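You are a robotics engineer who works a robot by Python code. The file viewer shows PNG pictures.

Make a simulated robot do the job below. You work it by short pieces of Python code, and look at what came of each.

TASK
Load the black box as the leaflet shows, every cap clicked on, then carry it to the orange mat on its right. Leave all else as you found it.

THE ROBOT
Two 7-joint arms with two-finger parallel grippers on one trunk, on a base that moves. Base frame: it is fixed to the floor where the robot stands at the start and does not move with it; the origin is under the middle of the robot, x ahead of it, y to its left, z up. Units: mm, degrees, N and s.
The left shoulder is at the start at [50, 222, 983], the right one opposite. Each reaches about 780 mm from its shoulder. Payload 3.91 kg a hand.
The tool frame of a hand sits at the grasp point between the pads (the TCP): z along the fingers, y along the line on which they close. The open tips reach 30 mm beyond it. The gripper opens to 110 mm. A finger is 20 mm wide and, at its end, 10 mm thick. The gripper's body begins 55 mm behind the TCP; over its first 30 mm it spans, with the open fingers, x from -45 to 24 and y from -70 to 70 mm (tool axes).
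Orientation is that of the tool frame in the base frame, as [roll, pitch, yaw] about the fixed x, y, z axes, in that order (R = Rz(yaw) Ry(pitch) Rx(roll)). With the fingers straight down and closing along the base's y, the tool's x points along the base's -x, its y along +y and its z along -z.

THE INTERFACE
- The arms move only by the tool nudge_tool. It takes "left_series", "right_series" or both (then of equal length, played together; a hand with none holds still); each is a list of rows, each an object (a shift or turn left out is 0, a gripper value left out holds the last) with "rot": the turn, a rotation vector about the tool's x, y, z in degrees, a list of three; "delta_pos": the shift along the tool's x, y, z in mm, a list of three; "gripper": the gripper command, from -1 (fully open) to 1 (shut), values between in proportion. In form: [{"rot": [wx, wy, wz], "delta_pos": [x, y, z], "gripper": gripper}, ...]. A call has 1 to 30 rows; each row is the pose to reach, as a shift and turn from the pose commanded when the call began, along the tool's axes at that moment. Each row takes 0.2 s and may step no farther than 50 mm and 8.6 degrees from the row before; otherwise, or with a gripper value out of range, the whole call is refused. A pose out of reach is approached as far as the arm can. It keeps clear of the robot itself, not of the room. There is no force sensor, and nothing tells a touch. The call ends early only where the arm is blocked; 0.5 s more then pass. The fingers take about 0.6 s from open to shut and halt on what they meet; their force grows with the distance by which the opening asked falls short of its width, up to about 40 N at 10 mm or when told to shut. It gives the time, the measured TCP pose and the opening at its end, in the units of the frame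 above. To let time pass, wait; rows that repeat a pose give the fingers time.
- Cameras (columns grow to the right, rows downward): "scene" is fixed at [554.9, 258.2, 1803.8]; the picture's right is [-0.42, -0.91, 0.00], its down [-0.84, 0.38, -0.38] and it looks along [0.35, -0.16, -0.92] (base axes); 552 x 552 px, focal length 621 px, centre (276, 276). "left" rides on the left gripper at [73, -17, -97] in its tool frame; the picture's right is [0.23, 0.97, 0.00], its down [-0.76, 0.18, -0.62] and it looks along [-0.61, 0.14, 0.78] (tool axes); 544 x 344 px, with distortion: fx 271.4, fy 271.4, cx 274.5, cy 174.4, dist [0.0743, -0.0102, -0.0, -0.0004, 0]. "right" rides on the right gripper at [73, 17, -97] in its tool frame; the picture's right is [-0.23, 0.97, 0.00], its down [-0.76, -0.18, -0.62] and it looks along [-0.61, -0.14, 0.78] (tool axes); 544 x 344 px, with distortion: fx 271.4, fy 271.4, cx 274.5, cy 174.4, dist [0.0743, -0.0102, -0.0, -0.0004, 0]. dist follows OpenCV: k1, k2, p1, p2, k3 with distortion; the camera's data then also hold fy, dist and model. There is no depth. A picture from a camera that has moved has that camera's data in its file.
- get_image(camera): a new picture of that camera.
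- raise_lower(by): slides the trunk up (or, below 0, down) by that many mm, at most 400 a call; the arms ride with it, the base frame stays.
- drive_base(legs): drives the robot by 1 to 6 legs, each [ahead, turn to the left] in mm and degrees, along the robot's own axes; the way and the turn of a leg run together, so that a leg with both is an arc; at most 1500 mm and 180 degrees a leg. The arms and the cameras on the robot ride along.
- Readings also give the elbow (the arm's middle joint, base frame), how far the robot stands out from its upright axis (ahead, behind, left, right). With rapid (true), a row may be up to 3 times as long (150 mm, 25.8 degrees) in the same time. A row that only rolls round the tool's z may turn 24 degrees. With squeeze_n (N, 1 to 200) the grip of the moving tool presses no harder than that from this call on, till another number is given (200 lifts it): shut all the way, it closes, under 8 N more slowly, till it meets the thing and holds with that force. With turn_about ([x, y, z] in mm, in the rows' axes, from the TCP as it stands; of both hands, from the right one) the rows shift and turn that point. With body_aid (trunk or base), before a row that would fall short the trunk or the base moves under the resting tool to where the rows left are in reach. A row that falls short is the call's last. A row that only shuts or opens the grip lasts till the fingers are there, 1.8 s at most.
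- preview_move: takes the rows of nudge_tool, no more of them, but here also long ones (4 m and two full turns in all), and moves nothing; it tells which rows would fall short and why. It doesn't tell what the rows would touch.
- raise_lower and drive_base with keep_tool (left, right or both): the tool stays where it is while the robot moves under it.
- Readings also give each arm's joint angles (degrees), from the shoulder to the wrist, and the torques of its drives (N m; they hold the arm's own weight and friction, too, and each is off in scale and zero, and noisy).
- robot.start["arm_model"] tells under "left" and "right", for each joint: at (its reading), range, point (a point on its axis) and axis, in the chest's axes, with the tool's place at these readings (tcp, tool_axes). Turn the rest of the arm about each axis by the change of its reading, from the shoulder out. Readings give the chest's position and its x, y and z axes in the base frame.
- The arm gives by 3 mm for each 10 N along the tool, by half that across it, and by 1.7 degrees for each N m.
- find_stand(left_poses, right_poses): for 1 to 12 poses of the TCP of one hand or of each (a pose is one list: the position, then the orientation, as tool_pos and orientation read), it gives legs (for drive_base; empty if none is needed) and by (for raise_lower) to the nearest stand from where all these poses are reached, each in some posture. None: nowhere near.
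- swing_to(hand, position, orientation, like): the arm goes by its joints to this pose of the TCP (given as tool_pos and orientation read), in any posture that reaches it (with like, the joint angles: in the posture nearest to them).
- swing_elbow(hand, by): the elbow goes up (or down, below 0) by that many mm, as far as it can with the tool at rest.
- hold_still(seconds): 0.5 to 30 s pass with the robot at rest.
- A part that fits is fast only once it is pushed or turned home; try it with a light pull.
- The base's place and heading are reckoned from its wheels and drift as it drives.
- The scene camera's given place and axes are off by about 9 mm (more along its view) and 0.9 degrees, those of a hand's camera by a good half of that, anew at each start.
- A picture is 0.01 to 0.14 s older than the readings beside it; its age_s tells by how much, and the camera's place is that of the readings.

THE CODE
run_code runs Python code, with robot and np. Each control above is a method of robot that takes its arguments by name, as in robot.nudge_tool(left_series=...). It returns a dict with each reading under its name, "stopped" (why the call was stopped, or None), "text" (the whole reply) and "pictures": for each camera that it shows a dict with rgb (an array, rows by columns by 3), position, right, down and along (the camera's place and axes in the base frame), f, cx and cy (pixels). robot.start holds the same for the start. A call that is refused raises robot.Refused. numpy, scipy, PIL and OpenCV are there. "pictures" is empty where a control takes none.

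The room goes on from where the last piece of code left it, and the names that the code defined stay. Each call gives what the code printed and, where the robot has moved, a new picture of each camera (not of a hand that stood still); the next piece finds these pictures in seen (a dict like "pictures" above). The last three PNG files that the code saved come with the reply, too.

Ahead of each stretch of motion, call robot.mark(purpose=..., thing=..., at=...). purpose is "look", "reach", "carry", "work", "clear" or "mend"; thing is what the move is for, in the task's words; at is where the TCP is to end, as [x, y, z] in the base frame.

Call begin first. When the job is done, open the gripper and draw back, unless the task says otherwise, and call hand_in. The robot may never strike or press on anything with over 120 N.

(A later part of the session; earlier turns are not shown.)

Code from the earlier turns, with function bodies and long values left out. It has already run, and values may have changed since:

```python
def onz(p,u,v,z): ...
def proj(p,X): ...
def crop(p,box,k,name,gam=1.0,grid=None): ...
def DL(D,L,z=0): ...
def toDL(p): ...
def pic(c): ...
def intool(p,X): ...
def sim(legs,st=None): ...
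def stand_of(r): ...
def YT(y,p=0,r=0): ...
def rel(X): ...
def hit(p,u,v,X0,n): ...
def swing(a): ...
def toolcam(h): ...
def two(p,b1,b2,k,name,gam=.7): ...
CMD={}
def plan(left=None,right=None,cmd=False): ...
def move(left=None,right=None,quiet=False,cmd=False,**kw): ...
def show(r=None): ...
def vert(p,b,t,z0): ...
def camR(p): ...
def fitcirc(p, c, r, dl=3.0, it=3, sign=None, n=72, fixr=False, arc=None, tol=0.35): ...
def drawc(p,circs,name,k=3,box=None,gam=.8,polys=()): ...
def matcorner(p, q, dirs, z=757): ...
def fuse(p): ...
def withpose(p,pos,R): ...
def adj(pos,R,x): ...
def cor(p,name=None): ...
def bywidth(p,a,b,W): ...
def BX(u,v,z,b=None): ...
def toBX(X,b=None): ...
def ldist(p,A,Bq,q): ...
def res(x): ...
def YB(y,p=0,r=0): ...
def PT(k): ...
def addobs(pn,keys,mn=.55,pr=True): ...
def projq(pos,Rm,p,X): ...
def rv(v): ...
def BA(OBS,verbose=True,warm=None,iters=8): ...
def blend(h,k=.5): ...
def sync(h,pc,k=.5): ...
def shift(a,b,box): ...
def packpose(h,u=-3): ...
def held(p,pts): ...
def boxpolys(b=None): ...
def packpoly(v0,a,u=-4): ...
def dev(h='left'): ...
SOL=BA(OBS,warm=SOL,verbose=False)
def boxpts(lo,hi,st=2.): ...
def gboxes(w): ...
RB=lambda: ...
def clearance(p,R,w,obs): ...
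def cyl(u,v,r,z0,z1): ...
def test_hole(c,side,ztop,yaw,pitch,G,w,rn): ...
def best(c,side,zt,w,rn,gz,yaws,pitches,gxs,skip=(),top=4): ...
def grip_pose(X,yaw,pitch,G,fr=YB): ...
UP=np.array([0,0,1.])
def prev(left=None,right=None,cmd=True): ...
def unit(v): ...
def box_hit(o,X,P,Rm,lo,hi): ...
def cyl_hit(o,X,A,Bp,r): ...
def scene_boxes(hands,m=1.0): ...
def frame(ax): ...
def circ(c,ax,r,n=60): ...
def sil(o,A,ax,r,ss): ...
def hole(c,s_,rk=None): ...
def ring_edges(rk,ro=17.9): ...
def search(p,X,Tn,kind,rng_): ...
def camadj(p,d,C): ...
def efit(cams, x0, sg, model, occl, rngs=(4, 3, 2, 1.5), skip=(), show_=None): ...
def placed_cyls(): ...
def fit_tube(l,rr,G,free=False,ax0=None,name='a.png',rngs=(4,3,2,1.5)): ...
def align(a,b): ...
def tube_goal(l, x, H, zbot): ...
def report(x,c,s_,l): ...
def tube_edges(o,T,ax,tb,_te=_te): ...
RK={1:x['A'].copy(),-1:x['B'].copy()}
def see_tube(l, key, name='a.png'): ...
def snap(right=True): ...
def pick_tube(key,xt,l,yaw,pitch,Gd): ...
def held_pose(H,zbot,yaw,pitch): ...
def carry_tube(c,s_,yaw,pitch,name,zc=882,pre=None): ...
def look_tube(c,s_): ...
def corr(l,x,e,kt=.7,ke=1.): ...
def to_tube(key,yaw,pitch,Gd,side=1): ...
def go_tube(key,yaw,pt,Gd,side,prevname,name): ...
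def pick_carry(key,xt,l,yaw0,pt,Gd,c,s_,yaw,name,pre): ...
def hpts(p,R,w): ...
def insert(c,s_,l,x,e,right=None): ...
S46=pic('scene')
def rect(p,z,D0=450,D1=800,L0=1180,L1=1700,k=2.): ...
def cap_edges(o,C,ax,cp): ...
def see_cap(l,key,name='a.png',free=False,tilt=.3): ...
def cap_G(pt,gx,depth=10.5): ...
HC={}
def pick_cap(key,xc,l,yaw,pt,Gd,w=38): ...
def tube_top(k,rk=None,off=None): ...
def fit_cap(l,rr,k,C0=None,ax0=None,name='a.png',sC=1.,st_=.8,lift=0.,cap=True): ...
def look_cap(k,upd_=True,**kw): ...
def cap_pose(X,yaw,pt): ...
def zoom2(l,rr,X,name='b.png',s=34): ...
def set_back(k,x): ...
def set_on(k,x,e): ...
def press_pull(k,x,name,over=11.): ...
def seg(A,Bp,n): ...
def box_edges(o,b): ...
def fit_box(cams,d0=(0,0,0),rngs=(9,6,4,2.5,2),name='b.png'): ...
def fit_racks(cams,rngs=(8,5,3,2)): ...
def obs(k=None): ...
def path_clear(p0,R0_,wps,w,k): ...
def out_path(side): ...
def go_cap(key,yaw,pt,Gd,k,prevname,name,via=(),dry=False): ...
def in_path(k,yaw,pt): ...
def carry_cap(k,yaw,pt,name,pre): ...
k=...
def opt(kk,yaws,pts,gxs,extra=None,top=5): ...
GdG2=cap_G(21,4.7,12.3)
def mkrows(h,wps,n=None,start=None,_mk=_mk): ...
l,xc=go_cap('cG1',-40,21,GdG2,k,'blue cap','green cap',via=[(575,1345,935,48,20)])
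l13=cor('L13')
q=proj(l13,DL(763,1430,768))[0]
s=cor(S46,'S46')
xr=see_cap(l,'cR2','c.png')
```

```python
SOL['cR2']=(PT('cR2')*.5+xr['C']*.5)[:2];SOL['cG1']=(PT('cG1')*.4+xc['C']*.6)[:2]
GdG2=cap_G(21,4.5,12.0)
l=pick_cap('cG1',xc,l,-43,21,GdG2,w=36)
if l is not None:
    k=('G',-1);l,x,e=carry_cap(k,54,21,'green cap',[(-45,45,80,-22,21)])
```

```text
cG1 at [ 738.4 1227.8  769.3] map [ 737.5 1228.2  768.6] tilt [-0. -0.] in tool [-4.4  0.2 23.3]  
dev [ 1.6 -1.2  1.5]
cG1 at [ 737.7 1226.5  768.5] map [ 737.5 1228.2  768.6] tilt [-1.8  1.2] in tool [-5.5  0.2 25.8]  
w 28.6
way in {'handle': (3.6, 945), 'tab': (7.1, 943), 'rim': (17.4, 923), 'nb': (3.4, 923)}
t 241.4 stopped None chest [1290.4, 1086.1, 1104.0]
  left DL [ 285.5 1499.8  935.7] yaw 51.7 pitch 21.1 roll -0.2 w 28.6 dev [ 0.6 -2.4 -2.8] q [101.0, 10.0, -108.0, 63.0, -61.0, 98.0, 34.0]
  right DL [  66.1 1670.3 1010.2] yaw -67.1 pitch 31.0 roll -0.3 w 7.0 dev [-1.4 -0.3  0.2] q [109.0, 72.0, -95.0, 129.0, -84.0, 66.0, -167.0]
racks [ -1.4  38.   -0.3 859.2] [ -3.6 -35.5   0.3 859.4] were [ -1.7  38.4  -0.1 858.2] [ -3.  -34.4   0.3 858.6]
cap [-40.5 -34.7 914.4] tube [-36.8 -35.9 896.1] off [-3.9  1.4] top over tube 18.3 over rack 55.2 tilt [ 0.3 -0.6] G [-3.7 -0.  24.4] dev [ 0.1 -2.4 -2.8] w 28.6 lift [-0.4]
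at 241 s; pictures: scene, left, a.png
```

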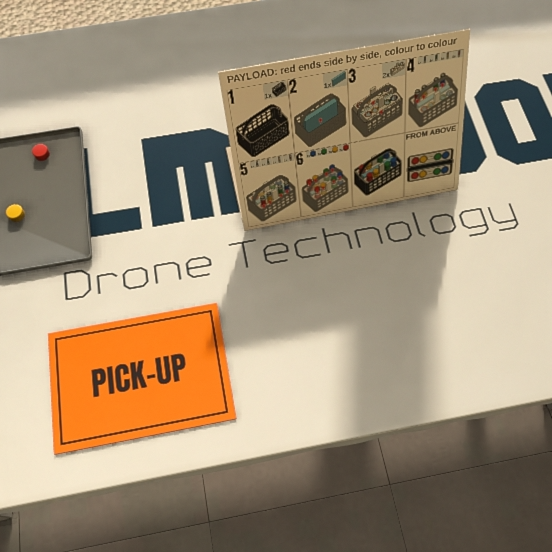

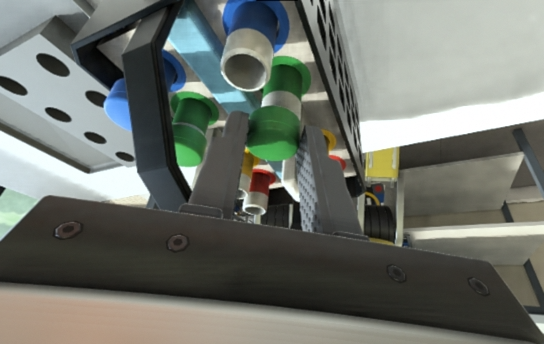

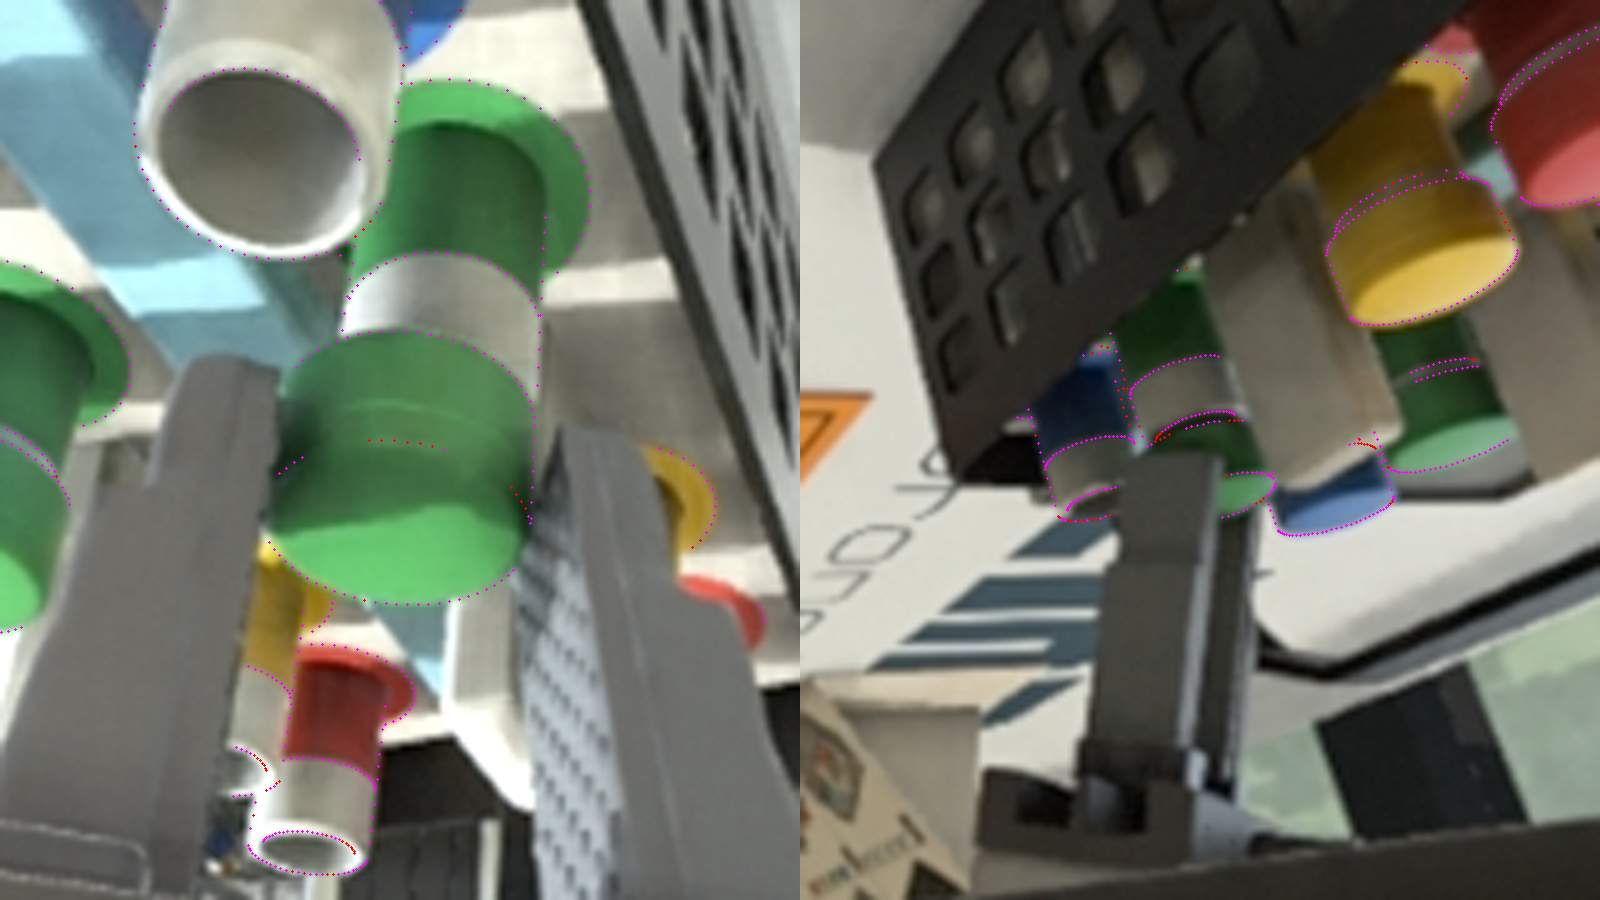

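```python
HC['G']=intool(l,x['C'])
c0,Rc=CMD['left'];move([dict(p=c0-e+1.0*UP,n=1)],cmd=True,quiet=True)
l,x,e=look_cap(k)
if np.linalg.norm(e)<2.2 and x['C'][2]-x['tops'][k][2]>17:
    l,x,e,ok=set_on(k,x,e);print(ok)
```

```text
cap [-37.1 -35.7 916.6] tube [-36.5 -35.4 896.7] off [-0.6 -0.1] top over tube 19.9 over rack 56.7 tilt [ 0.8 -0.4] G [-3.4  0.  24.2] dev [ 0.  -2.1 -1.9] w 28.3 lift [-0.5]
cap [-35.6 -36.3 902.8] tube [-35.9 -36.4 896.8] off [0.3 0.3] top over tube 6.0 over rack 43.1 tilt [0.7 0.1] G [-3.6 -0.1 24.6] dev [-0.2 -1.4 -1.2] w 28.3 lift [-0.2]
True
at 243 s; pictures: scene, left, a.png, b.png
```

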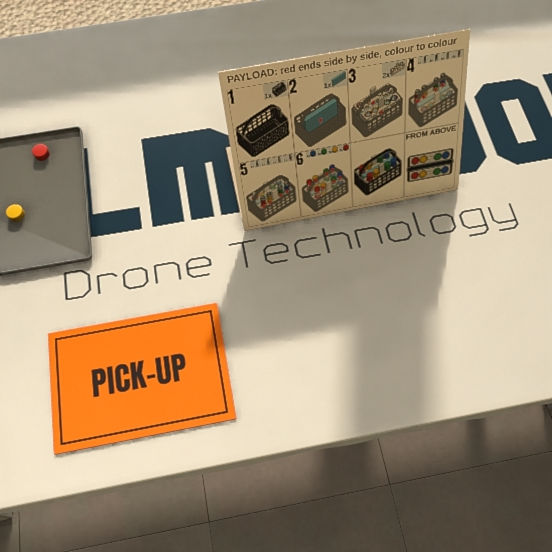

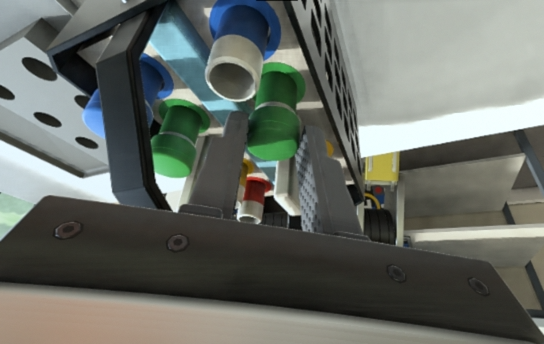

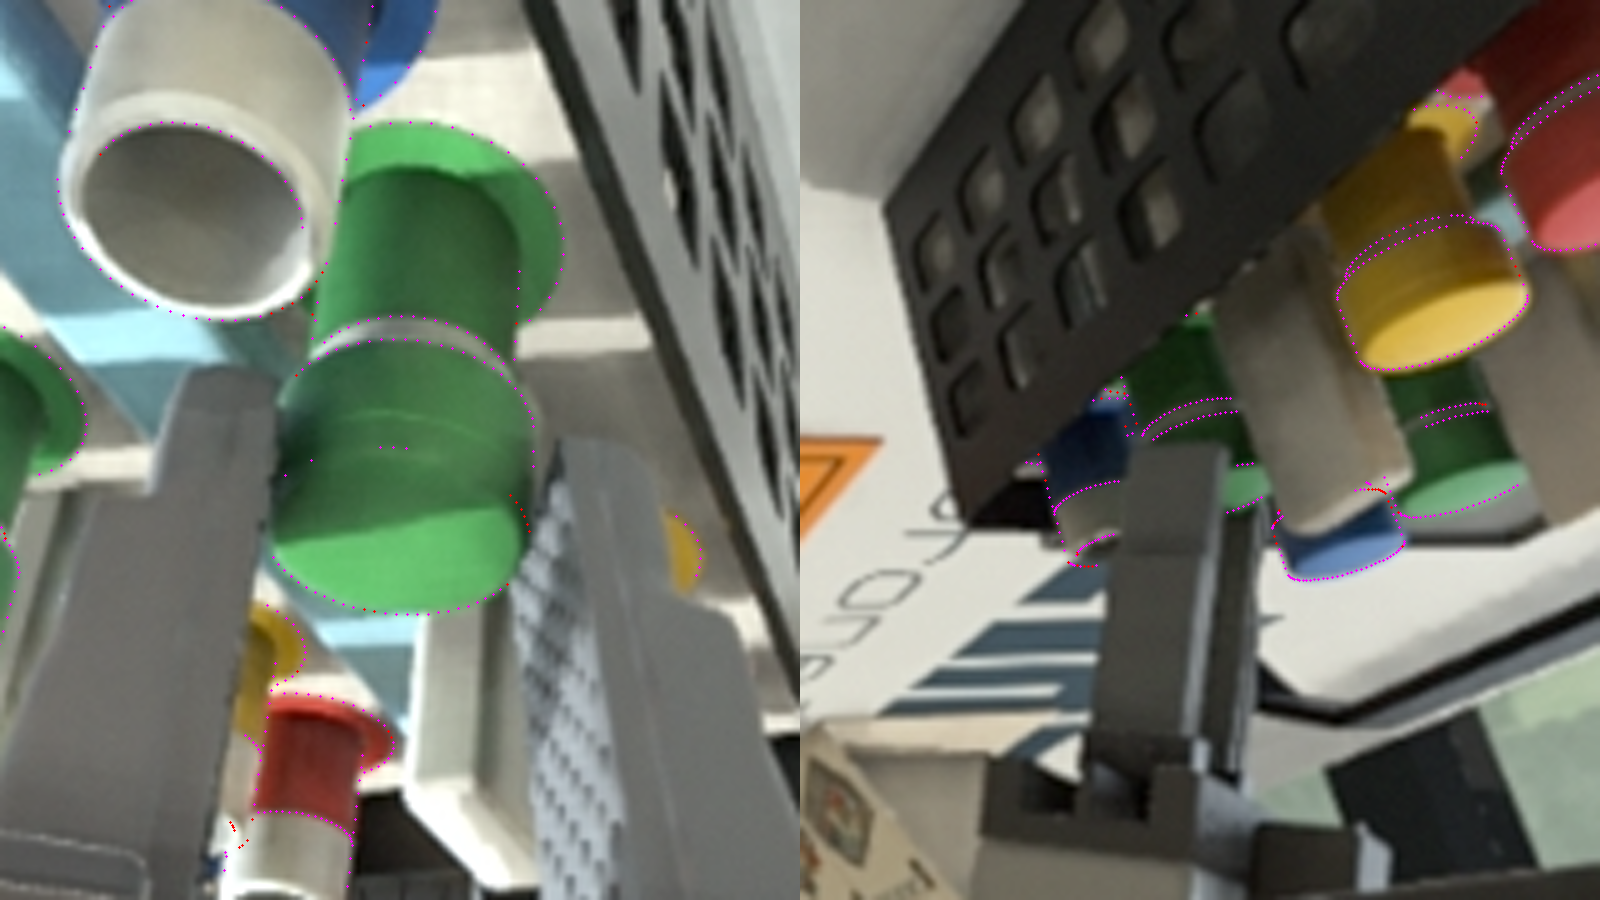

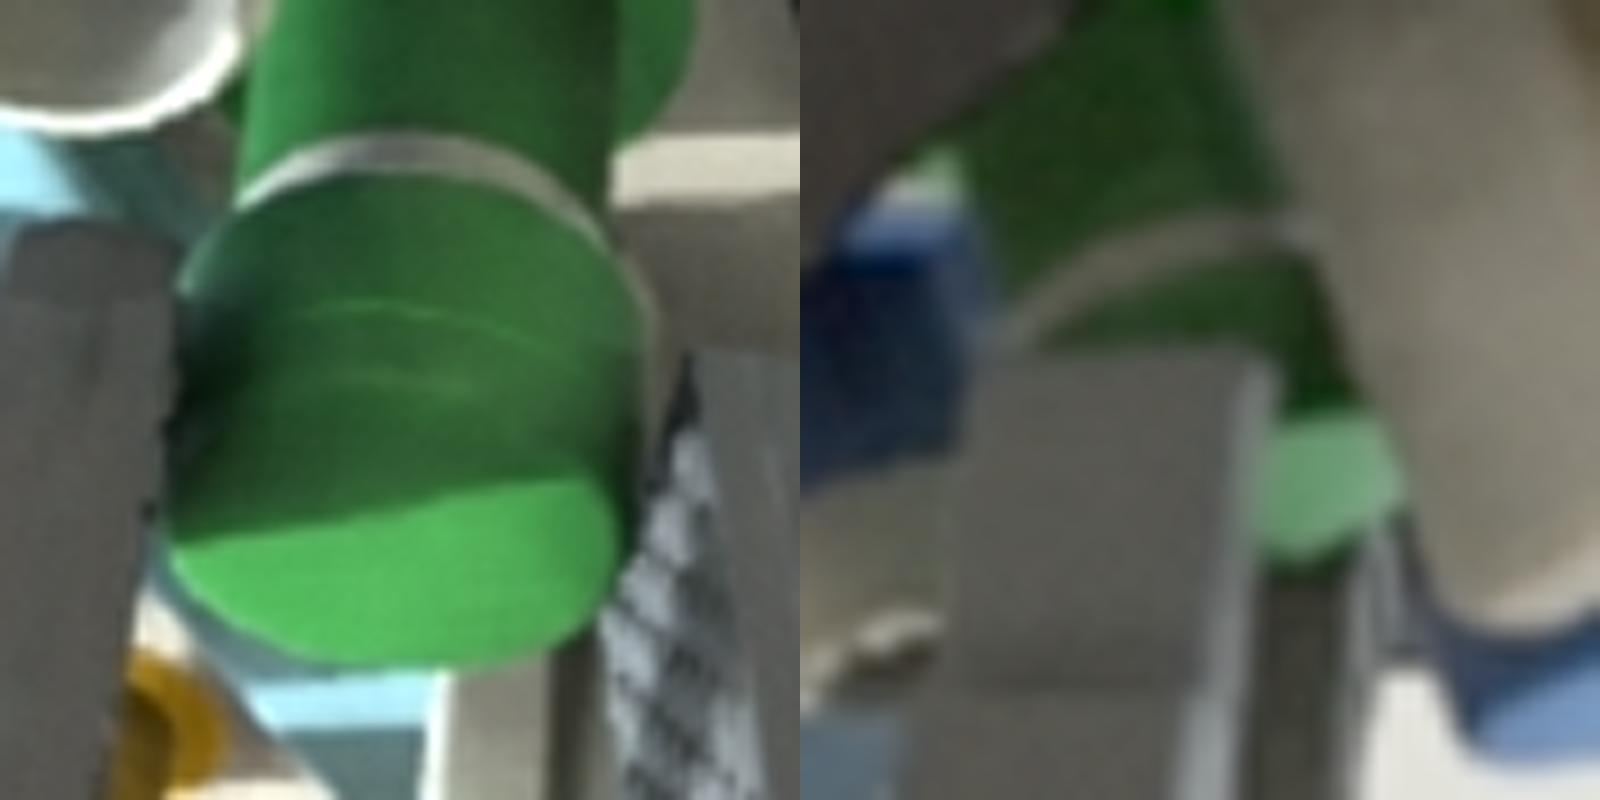

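```python
l,x,e=press_pull(k,x,'green cap')
```

```text
cap [-35.7 -36.1 900.5] tube [-36.3 -36.1 897.2] off [0.6 0.3] top over tube 3.3 over rack 41.1 tilt [ 1.  -0.1] G [-3.7 -0.  24.8] dev [ 0.5 -2.2  8.9] w 28.3 lift [0.6]
cap [-35.8 -35.4 906.7] tube [-35.8 -35.2 901.8] off [-0.1 -0. ] top over tube 4.9 over rack 46.9 tilt [ 0.6 -0.4] G [-3.6  0.  24.7] dev [ 1.1 -2.2 -1.3] w 28.3 lift [4.7]
at 245 s; pictures: scene, left, a.png, b.png
```

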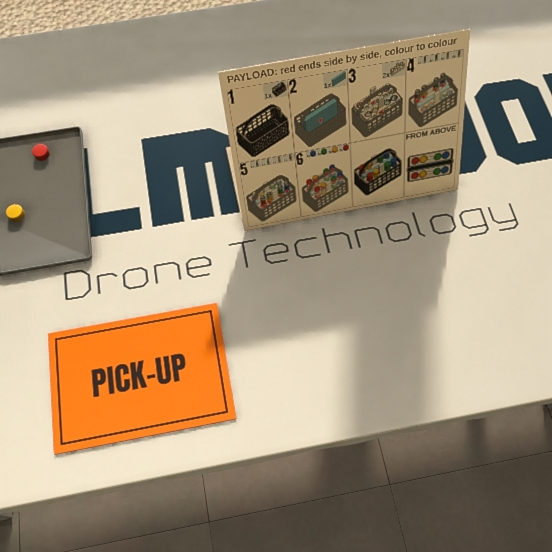

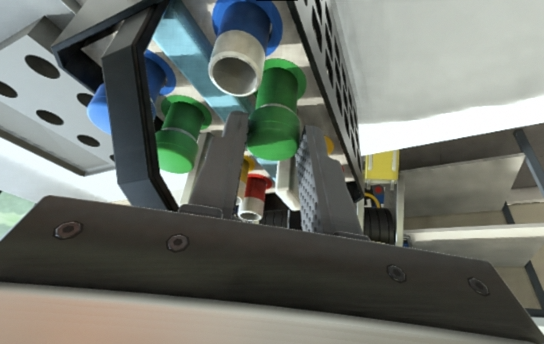

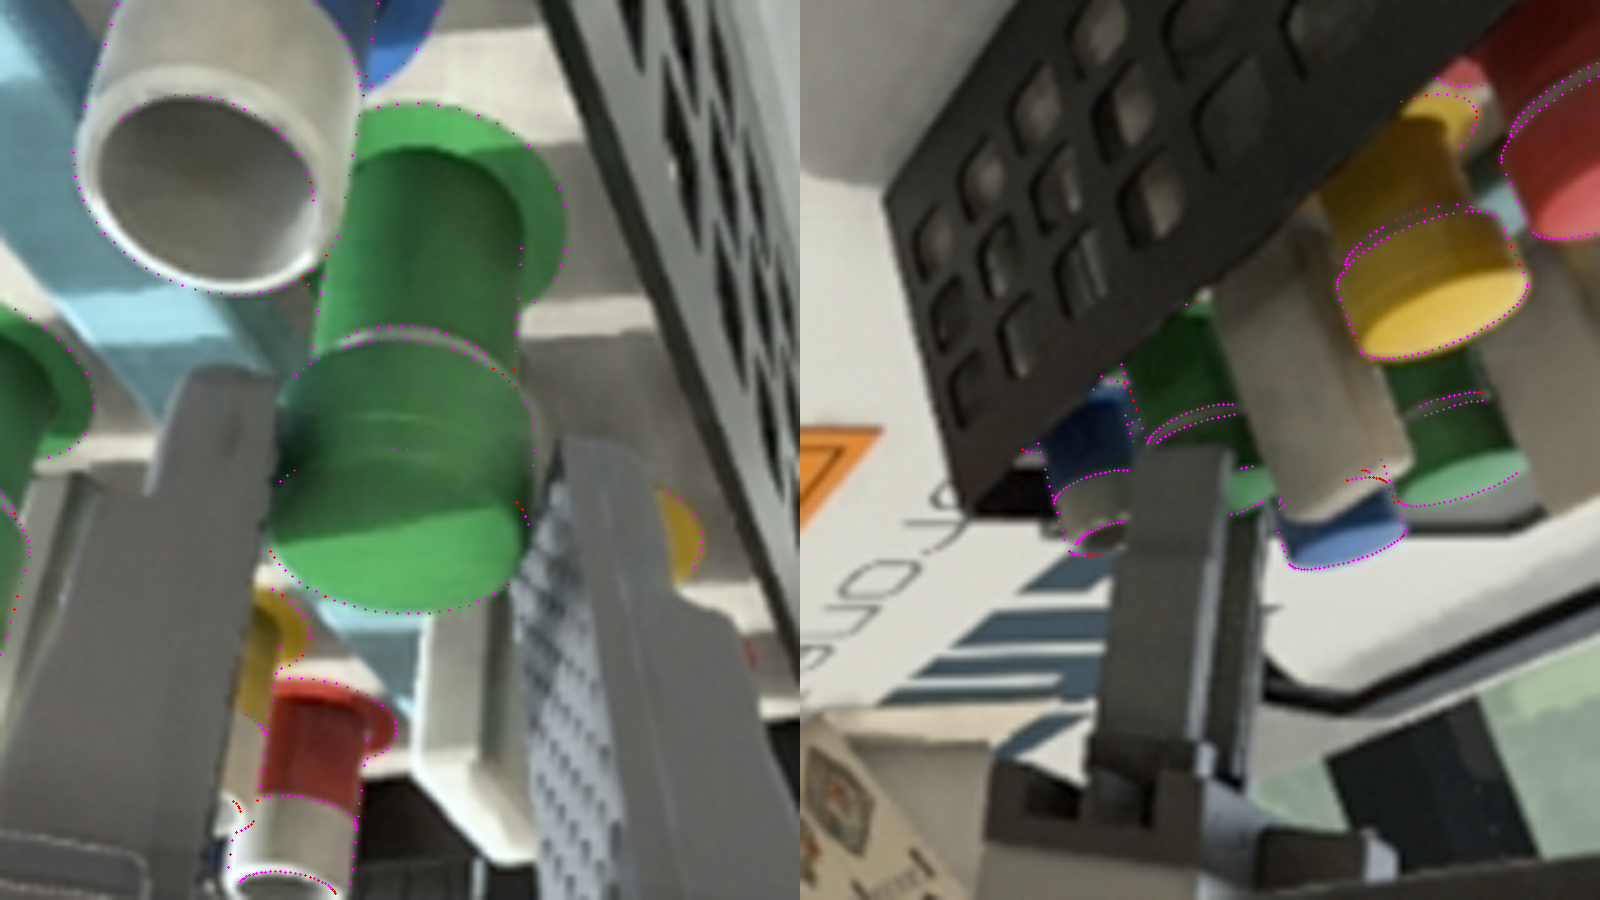

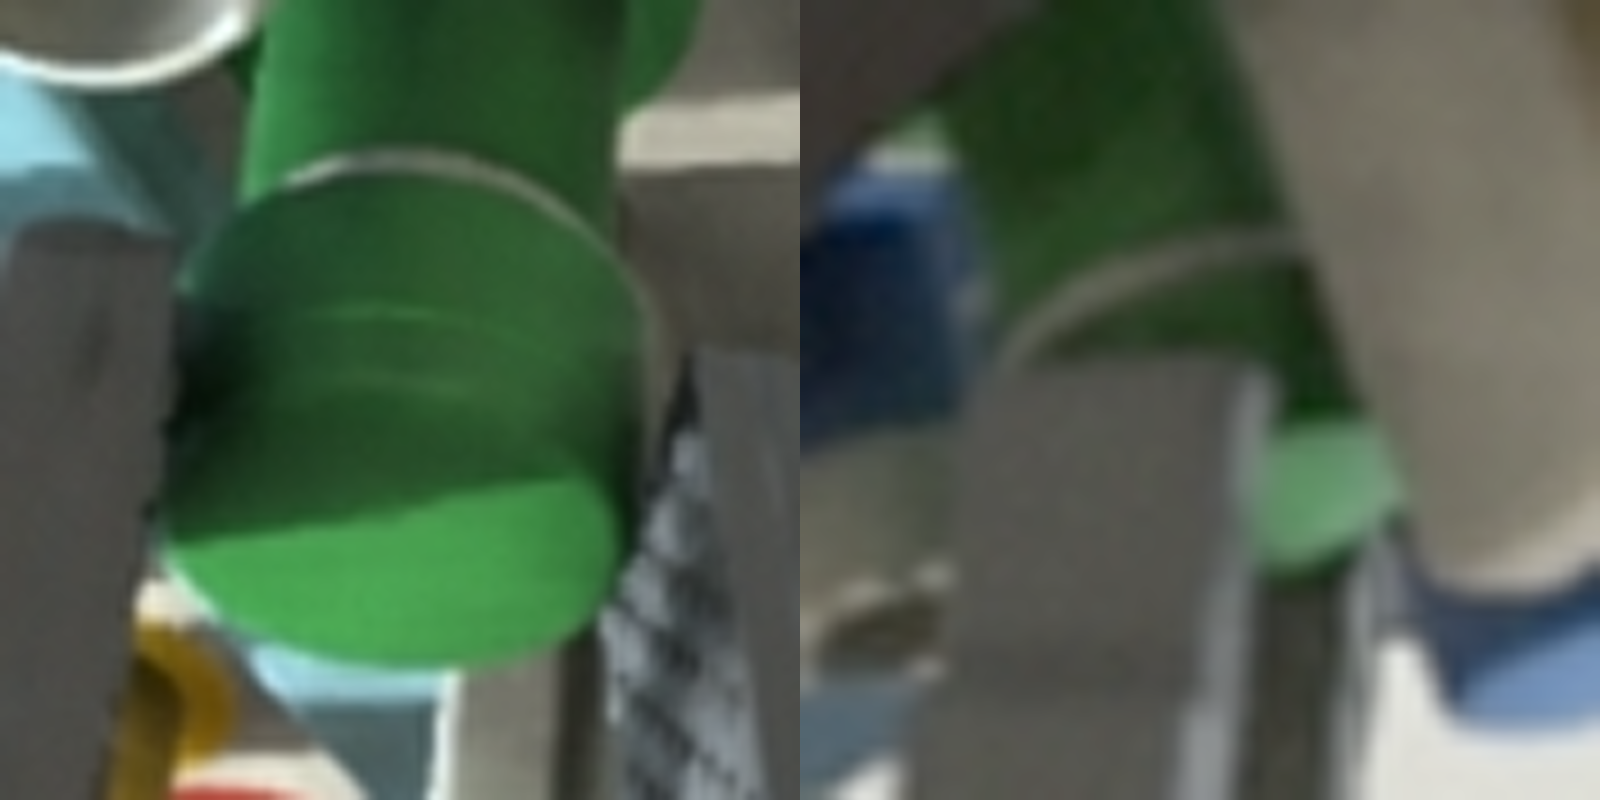

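```python
set_back(k,x);sync('left',cor(pic('left')),.5)
GdB2=cap_G(19,5.2,12.5)
l,xc=go_cap('cB1',43,19,GdB2,k,'green cap','blue cap')
if l is not None: l=pick_cap('cB1',xc,l,43,19,GdB2)
if l is not None:
    k=('B',-1);l,x,e=carry_cap(k,42,19,'blue cap',[(-40,12,110)])
```

```text
set back, dev [ 1.1 -1.5 -1.5]
way out {'handle': (6.7, 923), 'tab': (4.1, 923), 'rim': (17.6, 923), 'nb': (6.8, 923)}
t 250.2 stopped None chest [1290.5, 1085.0, 1099.3]
  left DL [ 577.6 1382.9  800.4] yaw 41.0 pitch 19.1 roll -0.1 w 44.3 dev [ 0.4 -0.9 -3.3] q [92.0, 46.0, -118.0, 68.0, -81.0, 85.0, -6.0]
  right DL [  66.4 1671.5 1010.1] yaw -66.9 pitch 31.0 roll -0.2 w 7.0 dev [-1.2  0.9  0.1] q [110.0, 72.0, -95.0, 128.0, -84.0, 67.0, -167.0]
cB1 at [ 584.8 1391.5  769.4] map [ 586.4 1391.7  768.6] tilt [-0.  -0.2] in tool [ 0.4  1.4 32.8]  
cB1 at [ 585.5 1391.4  769.2] map [ 586.4 1391.7  768.6] tilt [ 0. -0.] in tool [-5.6 -1.1 20.9]  
dev [-1.   0.4 -0.7]
cB1 at [ 585.1 1391.2  768.9] map [ 586.4 1391.7  768.6] tilt [-0.2  0.9] in tool [-5.6 -0.6 20.6]  
w 28.8
way in {'handle': (3.5, 939), 'tab': (35.1, 940), 'rim': (14.2, 919), 'nb': (4.2, 926)}
t 255.0 stopped None chest [1289.7, 1086.9, 1101.8]
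  left DL [ 281.3 1466.2  935.9] yaw 39.7 pitch 18.7 roll -0.1 w 28.8 dev [-1.1 -1.3  0.8] q [100.0, 6.0, -108.0, 54.0, -67.0, 101.0, 17.0]
  right DL [  66.4 1671.5 1009.9] yaw -66.9 pitch 31.0 roll -0.2 w 7.0 dev [-1.2  0.9 -0.1] q [109.0, 72.0, -95.0, 129.0, -84.0, 66.0, -167.0]
racks [ -2.8  37.7  -1.5 858.5] [ -4.3 -35.5   0.2 858.7] were [ -1.1  38.3  -0.2 859.6] [ -3.1 -35.3   0.2 859.6]
cap [-75.7 -35.  917.5] tube [-76.3 -34.9 895.1] off [ 0.3 -0.3] top over tube 22.4 over rack 59.4 tilt [-1.3 -0.9] G [-6.6 -0.1 21.6] dev [-1.4 -1.   0.8] w 28.8 lift [-0.3]
at 255 s; pictures: scene, left, a.png
```

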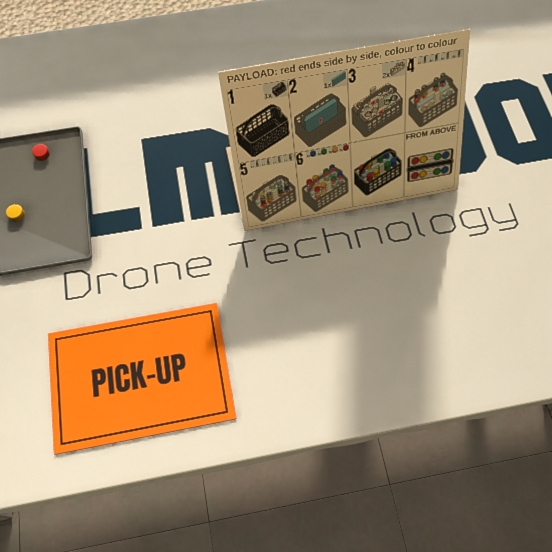

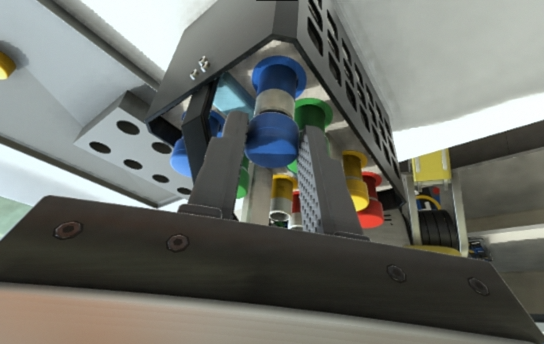

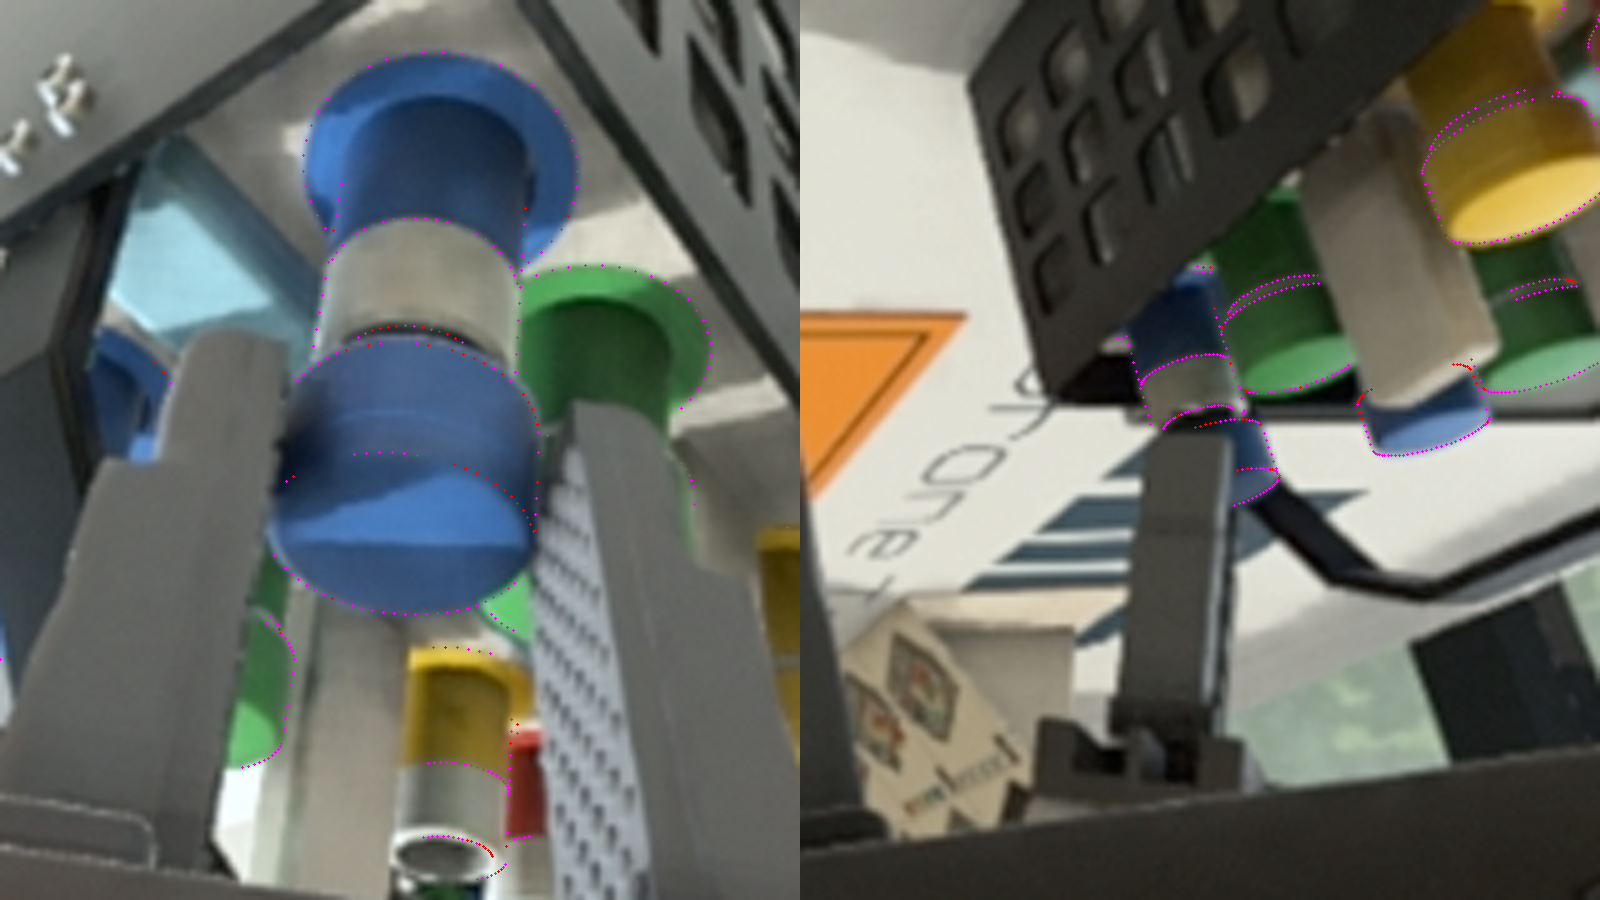

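```python
RK[1]=np.array([-1.5,38.1,-.2,859.])
e=np.array(BX(0.0,-.5,0))-BX(0,0,0)
l,x,e,ok=set_on(k,x,e);print(ok)
if ok: l,x,e=press_pull(k,x,'blue cap')
```

```text
cap [-74.2 -34.2 902.6] tube [-74.9 -34.8 896.6] off [0.5 0.4] top over tube 6.0 over rack 42.9 tilt [-1.  -0.6] G [-6.4 -0.1 21.4] dev [ 0.1 -0.1  1.7] w 28.8 lift [-0.4]
True
cap [-75.4 -35.  900.3] tube [-76.7 -35.6 896.7] off [1.  0.5] top over tube 3.6 over rack 41.3 tilt [-1.  -0.8] G [-6.3 -0.1 21.1] dev [-1.6  0.7 12.3] w 28.8 lift [0.4]
cap [-74.9 -34.6 906.7] tube [-75.  -34.8 901.7] off [-0.1 -0.1] top over tube 5.1 over rack 46.9 tilt [-1.1 -0.5] G [-6.4 -0.2 21.4] dev [-1.1 -0.2  1.8] w 28.8 lift [4.6]
at 258 s; pictures: scene, left, a.png, b.png
```

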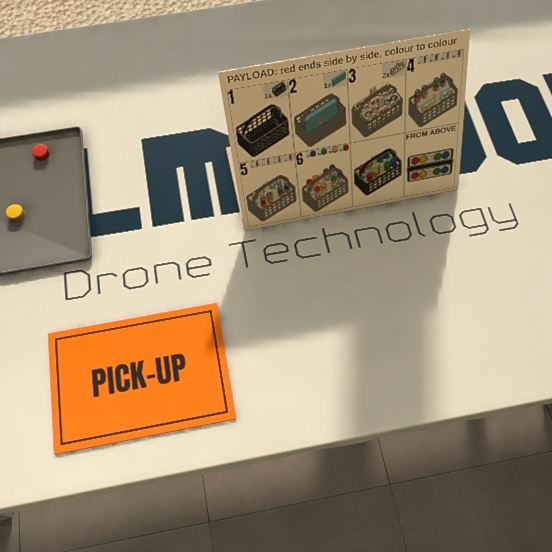

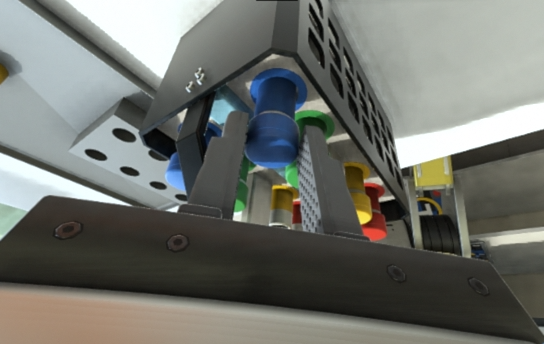

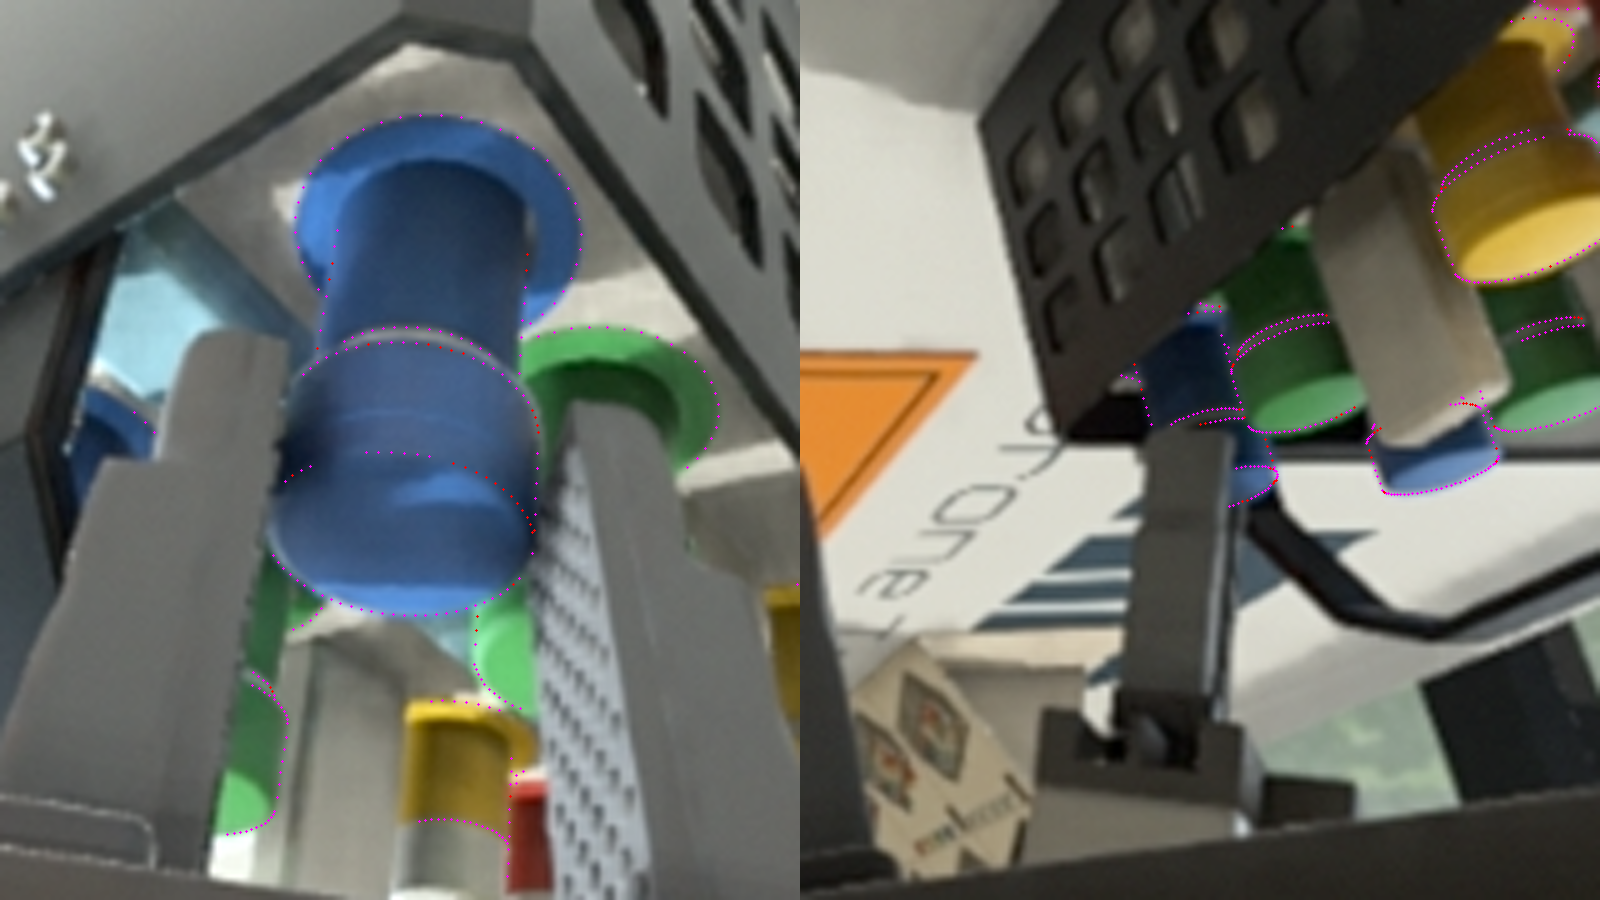

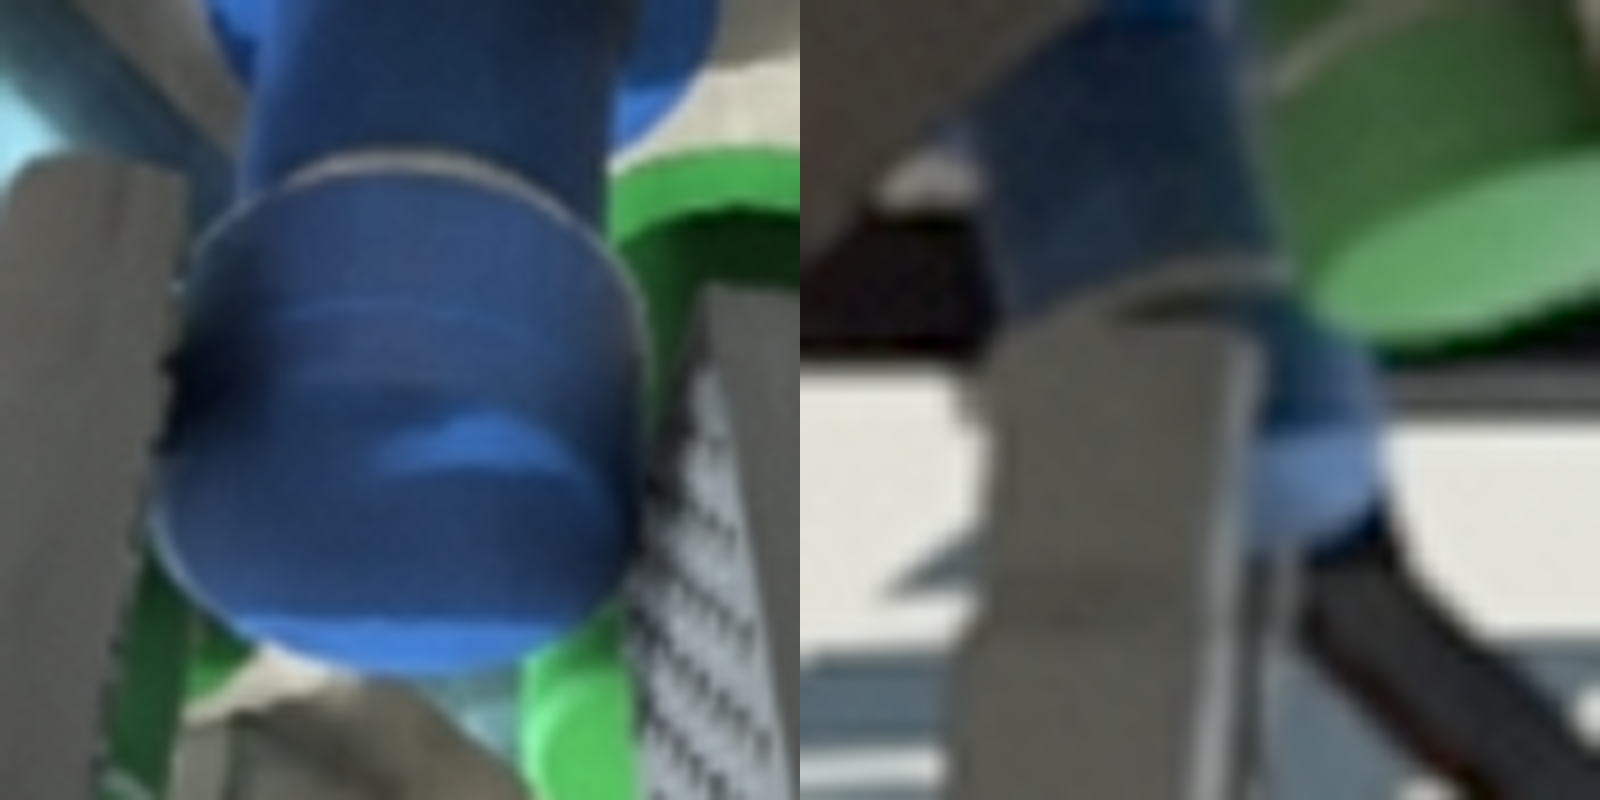

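```python
set_back(k,x)
GdY=cap_G(18,4,12.4)
pa,Ra=grip_pose(PT('cY1'),-42,18,GdY);pb,Rb=grip_pose(tube_top(('Y',1))+4*UP,-122,18,GdY);pc,Rc_=grip_pose(PT('cR2'),-85,18,GdY);pd,Rd=grip_pose(tube_top(('R',1))+4*UP,-136,18,GdY)
big=dict(v=120,av=25)
w=[dict(p=CMD['left'][0]+90*UP,**big),dict(p=pa+100*UP,R=Ra,**big),dict(p=pa,**big),dict(p=pb+60*UP,R=Rb,**big),dict(p=pb-11*UP,**big),dict(p=pb+60*UP,**big),dict(p=pc,R=Rc_,**big),dict(p=pd+60*UP,R=Rd,**big),dict(p=pd-11*UP,**big)]
a=plan(w,None,True);t=robot.preview_move(**a)['text'];print(len(a['left_series']),t[:300])
if t.startswith('every'):
    l,xc=go_cap('cY1',-42,18,GdY,k,'blue cap','yellow cap')
    if l is not None: l=pick_cap('cY1',xc,l,-42,18,GdY)
    if l is not None:
        k=('Y',1);l,x,e=carry_cap(k,-122,18,'yellow cap',[(-25,55,90,-62,18)])
```

```text
set back, dev [ 0.3 -0.3  3.6]
19 every row is in reach
way out {'handle': (4.7, 916), 'tab': (32.8, 916), 'rim': (11.5, 916), 'nb': (2.9, 916)}
t 263.7 stopped None chest [1289.9, 1085.8, 1098.1]
  left DL [ 577.8 1347.2  804.9] yaw -43.9 pitch 17.9 roll 0.2 w 43.8 dev [-0.7 -1.6  1.1] q [96.0, 52.0, -121.0, 84.0, -102.0, 68.0, -75.0]
  right DL [  65.9 1669.6 1010.9] yaw -67.1 pitch 31.0 roll -0.3 w 7.0 dev [-1.6 -1.   0.9] q [110.0, 72.0, -95.0, 128.0, -83.0, 67.0, -167.0]
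cY1 at [ 584.9 1341.4  769.2] map [ 585.9 1341.5  768.6] tilt [-0.2  0.2] in tool [ 2.3  0.4 36.7]  
cY1 at [ 585.  1342.   769.1] map [ 585.9 1341.5  768.6] tilt [-0.1  0.2] in tool [-4.1  1.1 21.5]  
dev [-1.4 -0.6 -0.2]
cY1 at [ 584.8 1341.3  769.7] map [ 585.9 1341.5  768.6] tilt [-1.8  1.8] in tool [-4.4  0.3 21. ]  
w 29.0
way in {'handle': (3.8, 953), 'tab': (5.8, 941), 'rim': (14.4, 919), 'nb': (5.9, 919)}
t 268.6 stopped None chest [1289.1, 1085.6, 1100.9]
  left DL [ 375.1 1590.7  934.5] yaw -124.4 pitch 18.0 roll 0.5 w 29.1 dev [ 0.5  1.5 -1. ] q [112.0, 41.0, -109.0, 134.0, -99.0, 72.0, -99.0]
  right DL [  66.1 1669.7 1010.8] yaw -66.8 pitch 31.0 roll -0.1 w 7.0 dev [-1.5 -0.9  0.8] q [109.0, 72.0, -95.0, 129.0, -84.0, 66.0, -167.0]
racks [  0.   38.    0.  858.4] [ -1.3 -35.2   0.1 858.9] were [ -1.5  38.1  -0.2 859. ] [ -4.  -35.4   0.1 858.3]
cap [ 35.4  37.8 916.2] tube [ 34.2  37.4 895.8] off [1.4 0.6] top over tube 20.3 over rack 57.5 tilt [0.7 0.5] G [-4.   0.2 21.2] dev [ 0.8  1.3 -1. ] w 29.1 lift [-0.2]
at 269 s; pictures: scene, left, a.png
```

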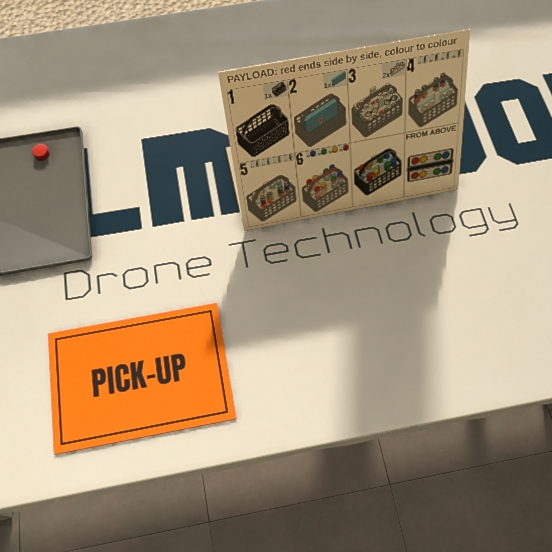

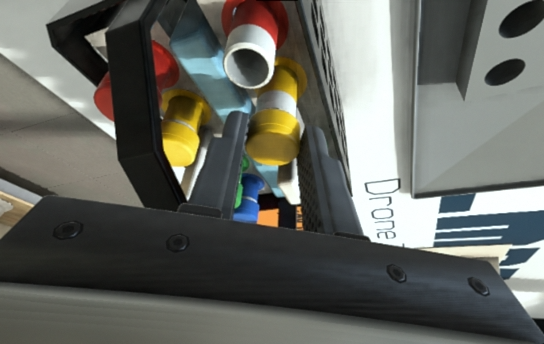

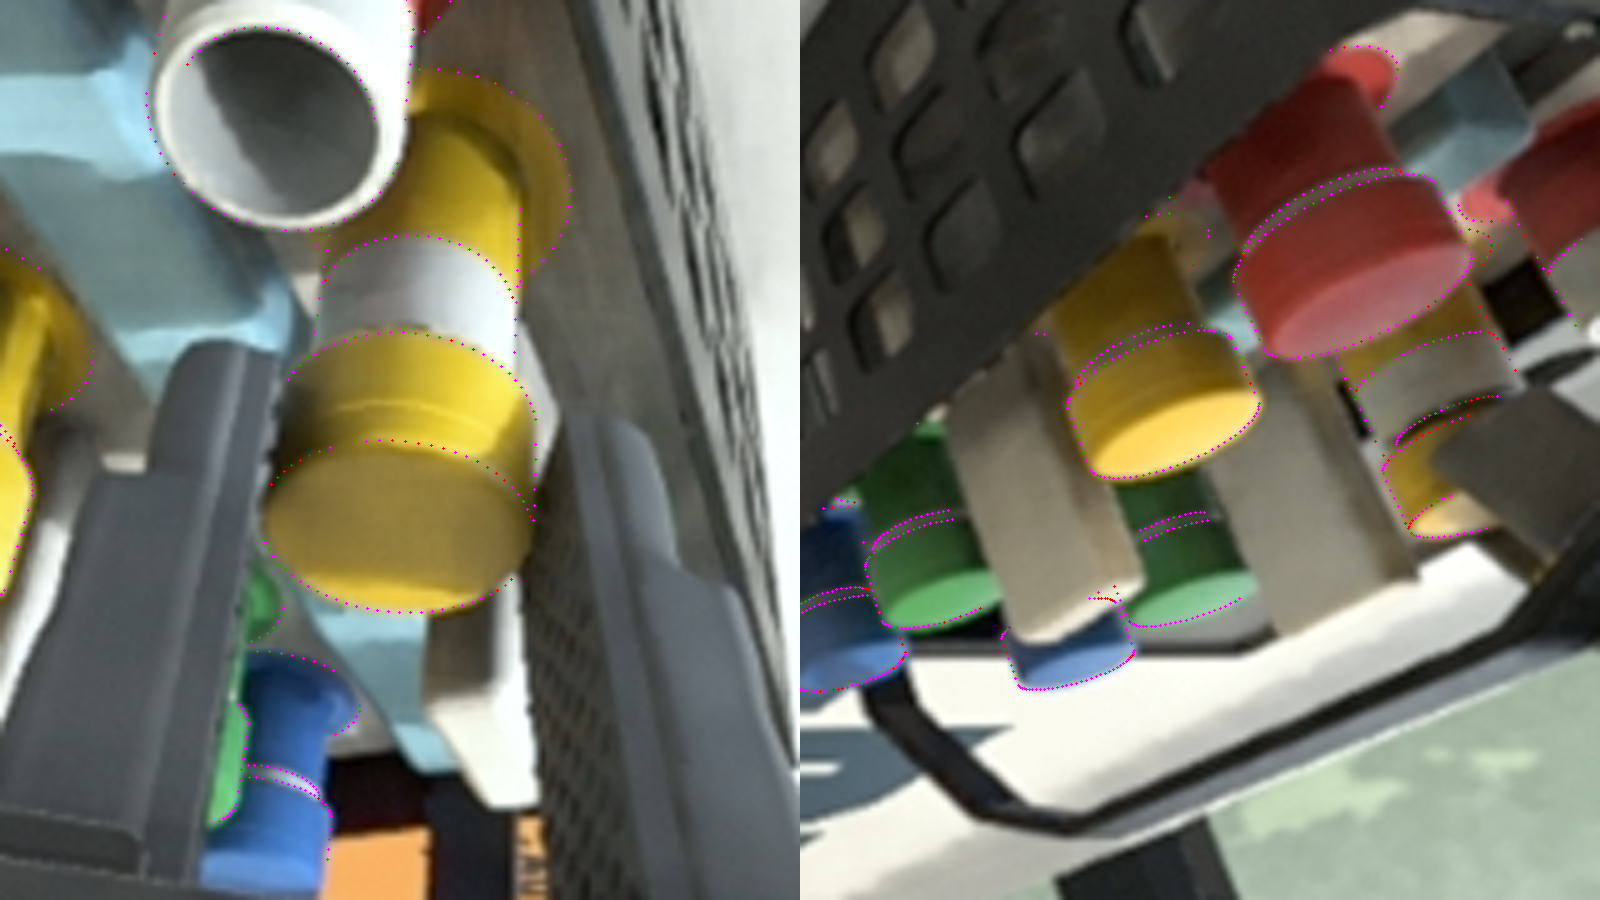

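```python
l,x,e,ok=set_on(k,x,e);print(ok)
if ok: l,x,e=press_pull(k,x,'yellow cap')
```

```text
cap [ 32.9  37.2 902.4] tube [ 33.3  36.9 896.1] off [-0.3  0.2] top over tube 6.4 over rack 43.5 tilt [-0.6  0.4] G [-4.   0.4 21.3] dev [0.1 1.4 0.2] w 29.1 lift [-0.1]
True
cap [ 31.1  38.  900.5] tube [ 31.8  37.9 896.2] off [-0.6 -0.1] top over tube 4.3 over rack 41.6 tilt [-0.5  0.3] G [-3.9  0.4 21. ] dev [ 0.3 -0.7 11.9] w 29.1 lift [-0.]
cap [ 33.6  38.8 904.5] tube [ 35.2  39.5 901.3] off [-1.4 -0.7] top over tube 3.2 over rack 45.4 tilt [-0.1  0.8] G [-4.2  0.4 21.4] dev [ 2.7  1.5 -1.5] w 29.1 lift [4.8]
at 272 s; pictures: scene, left, a.png, b.png
```

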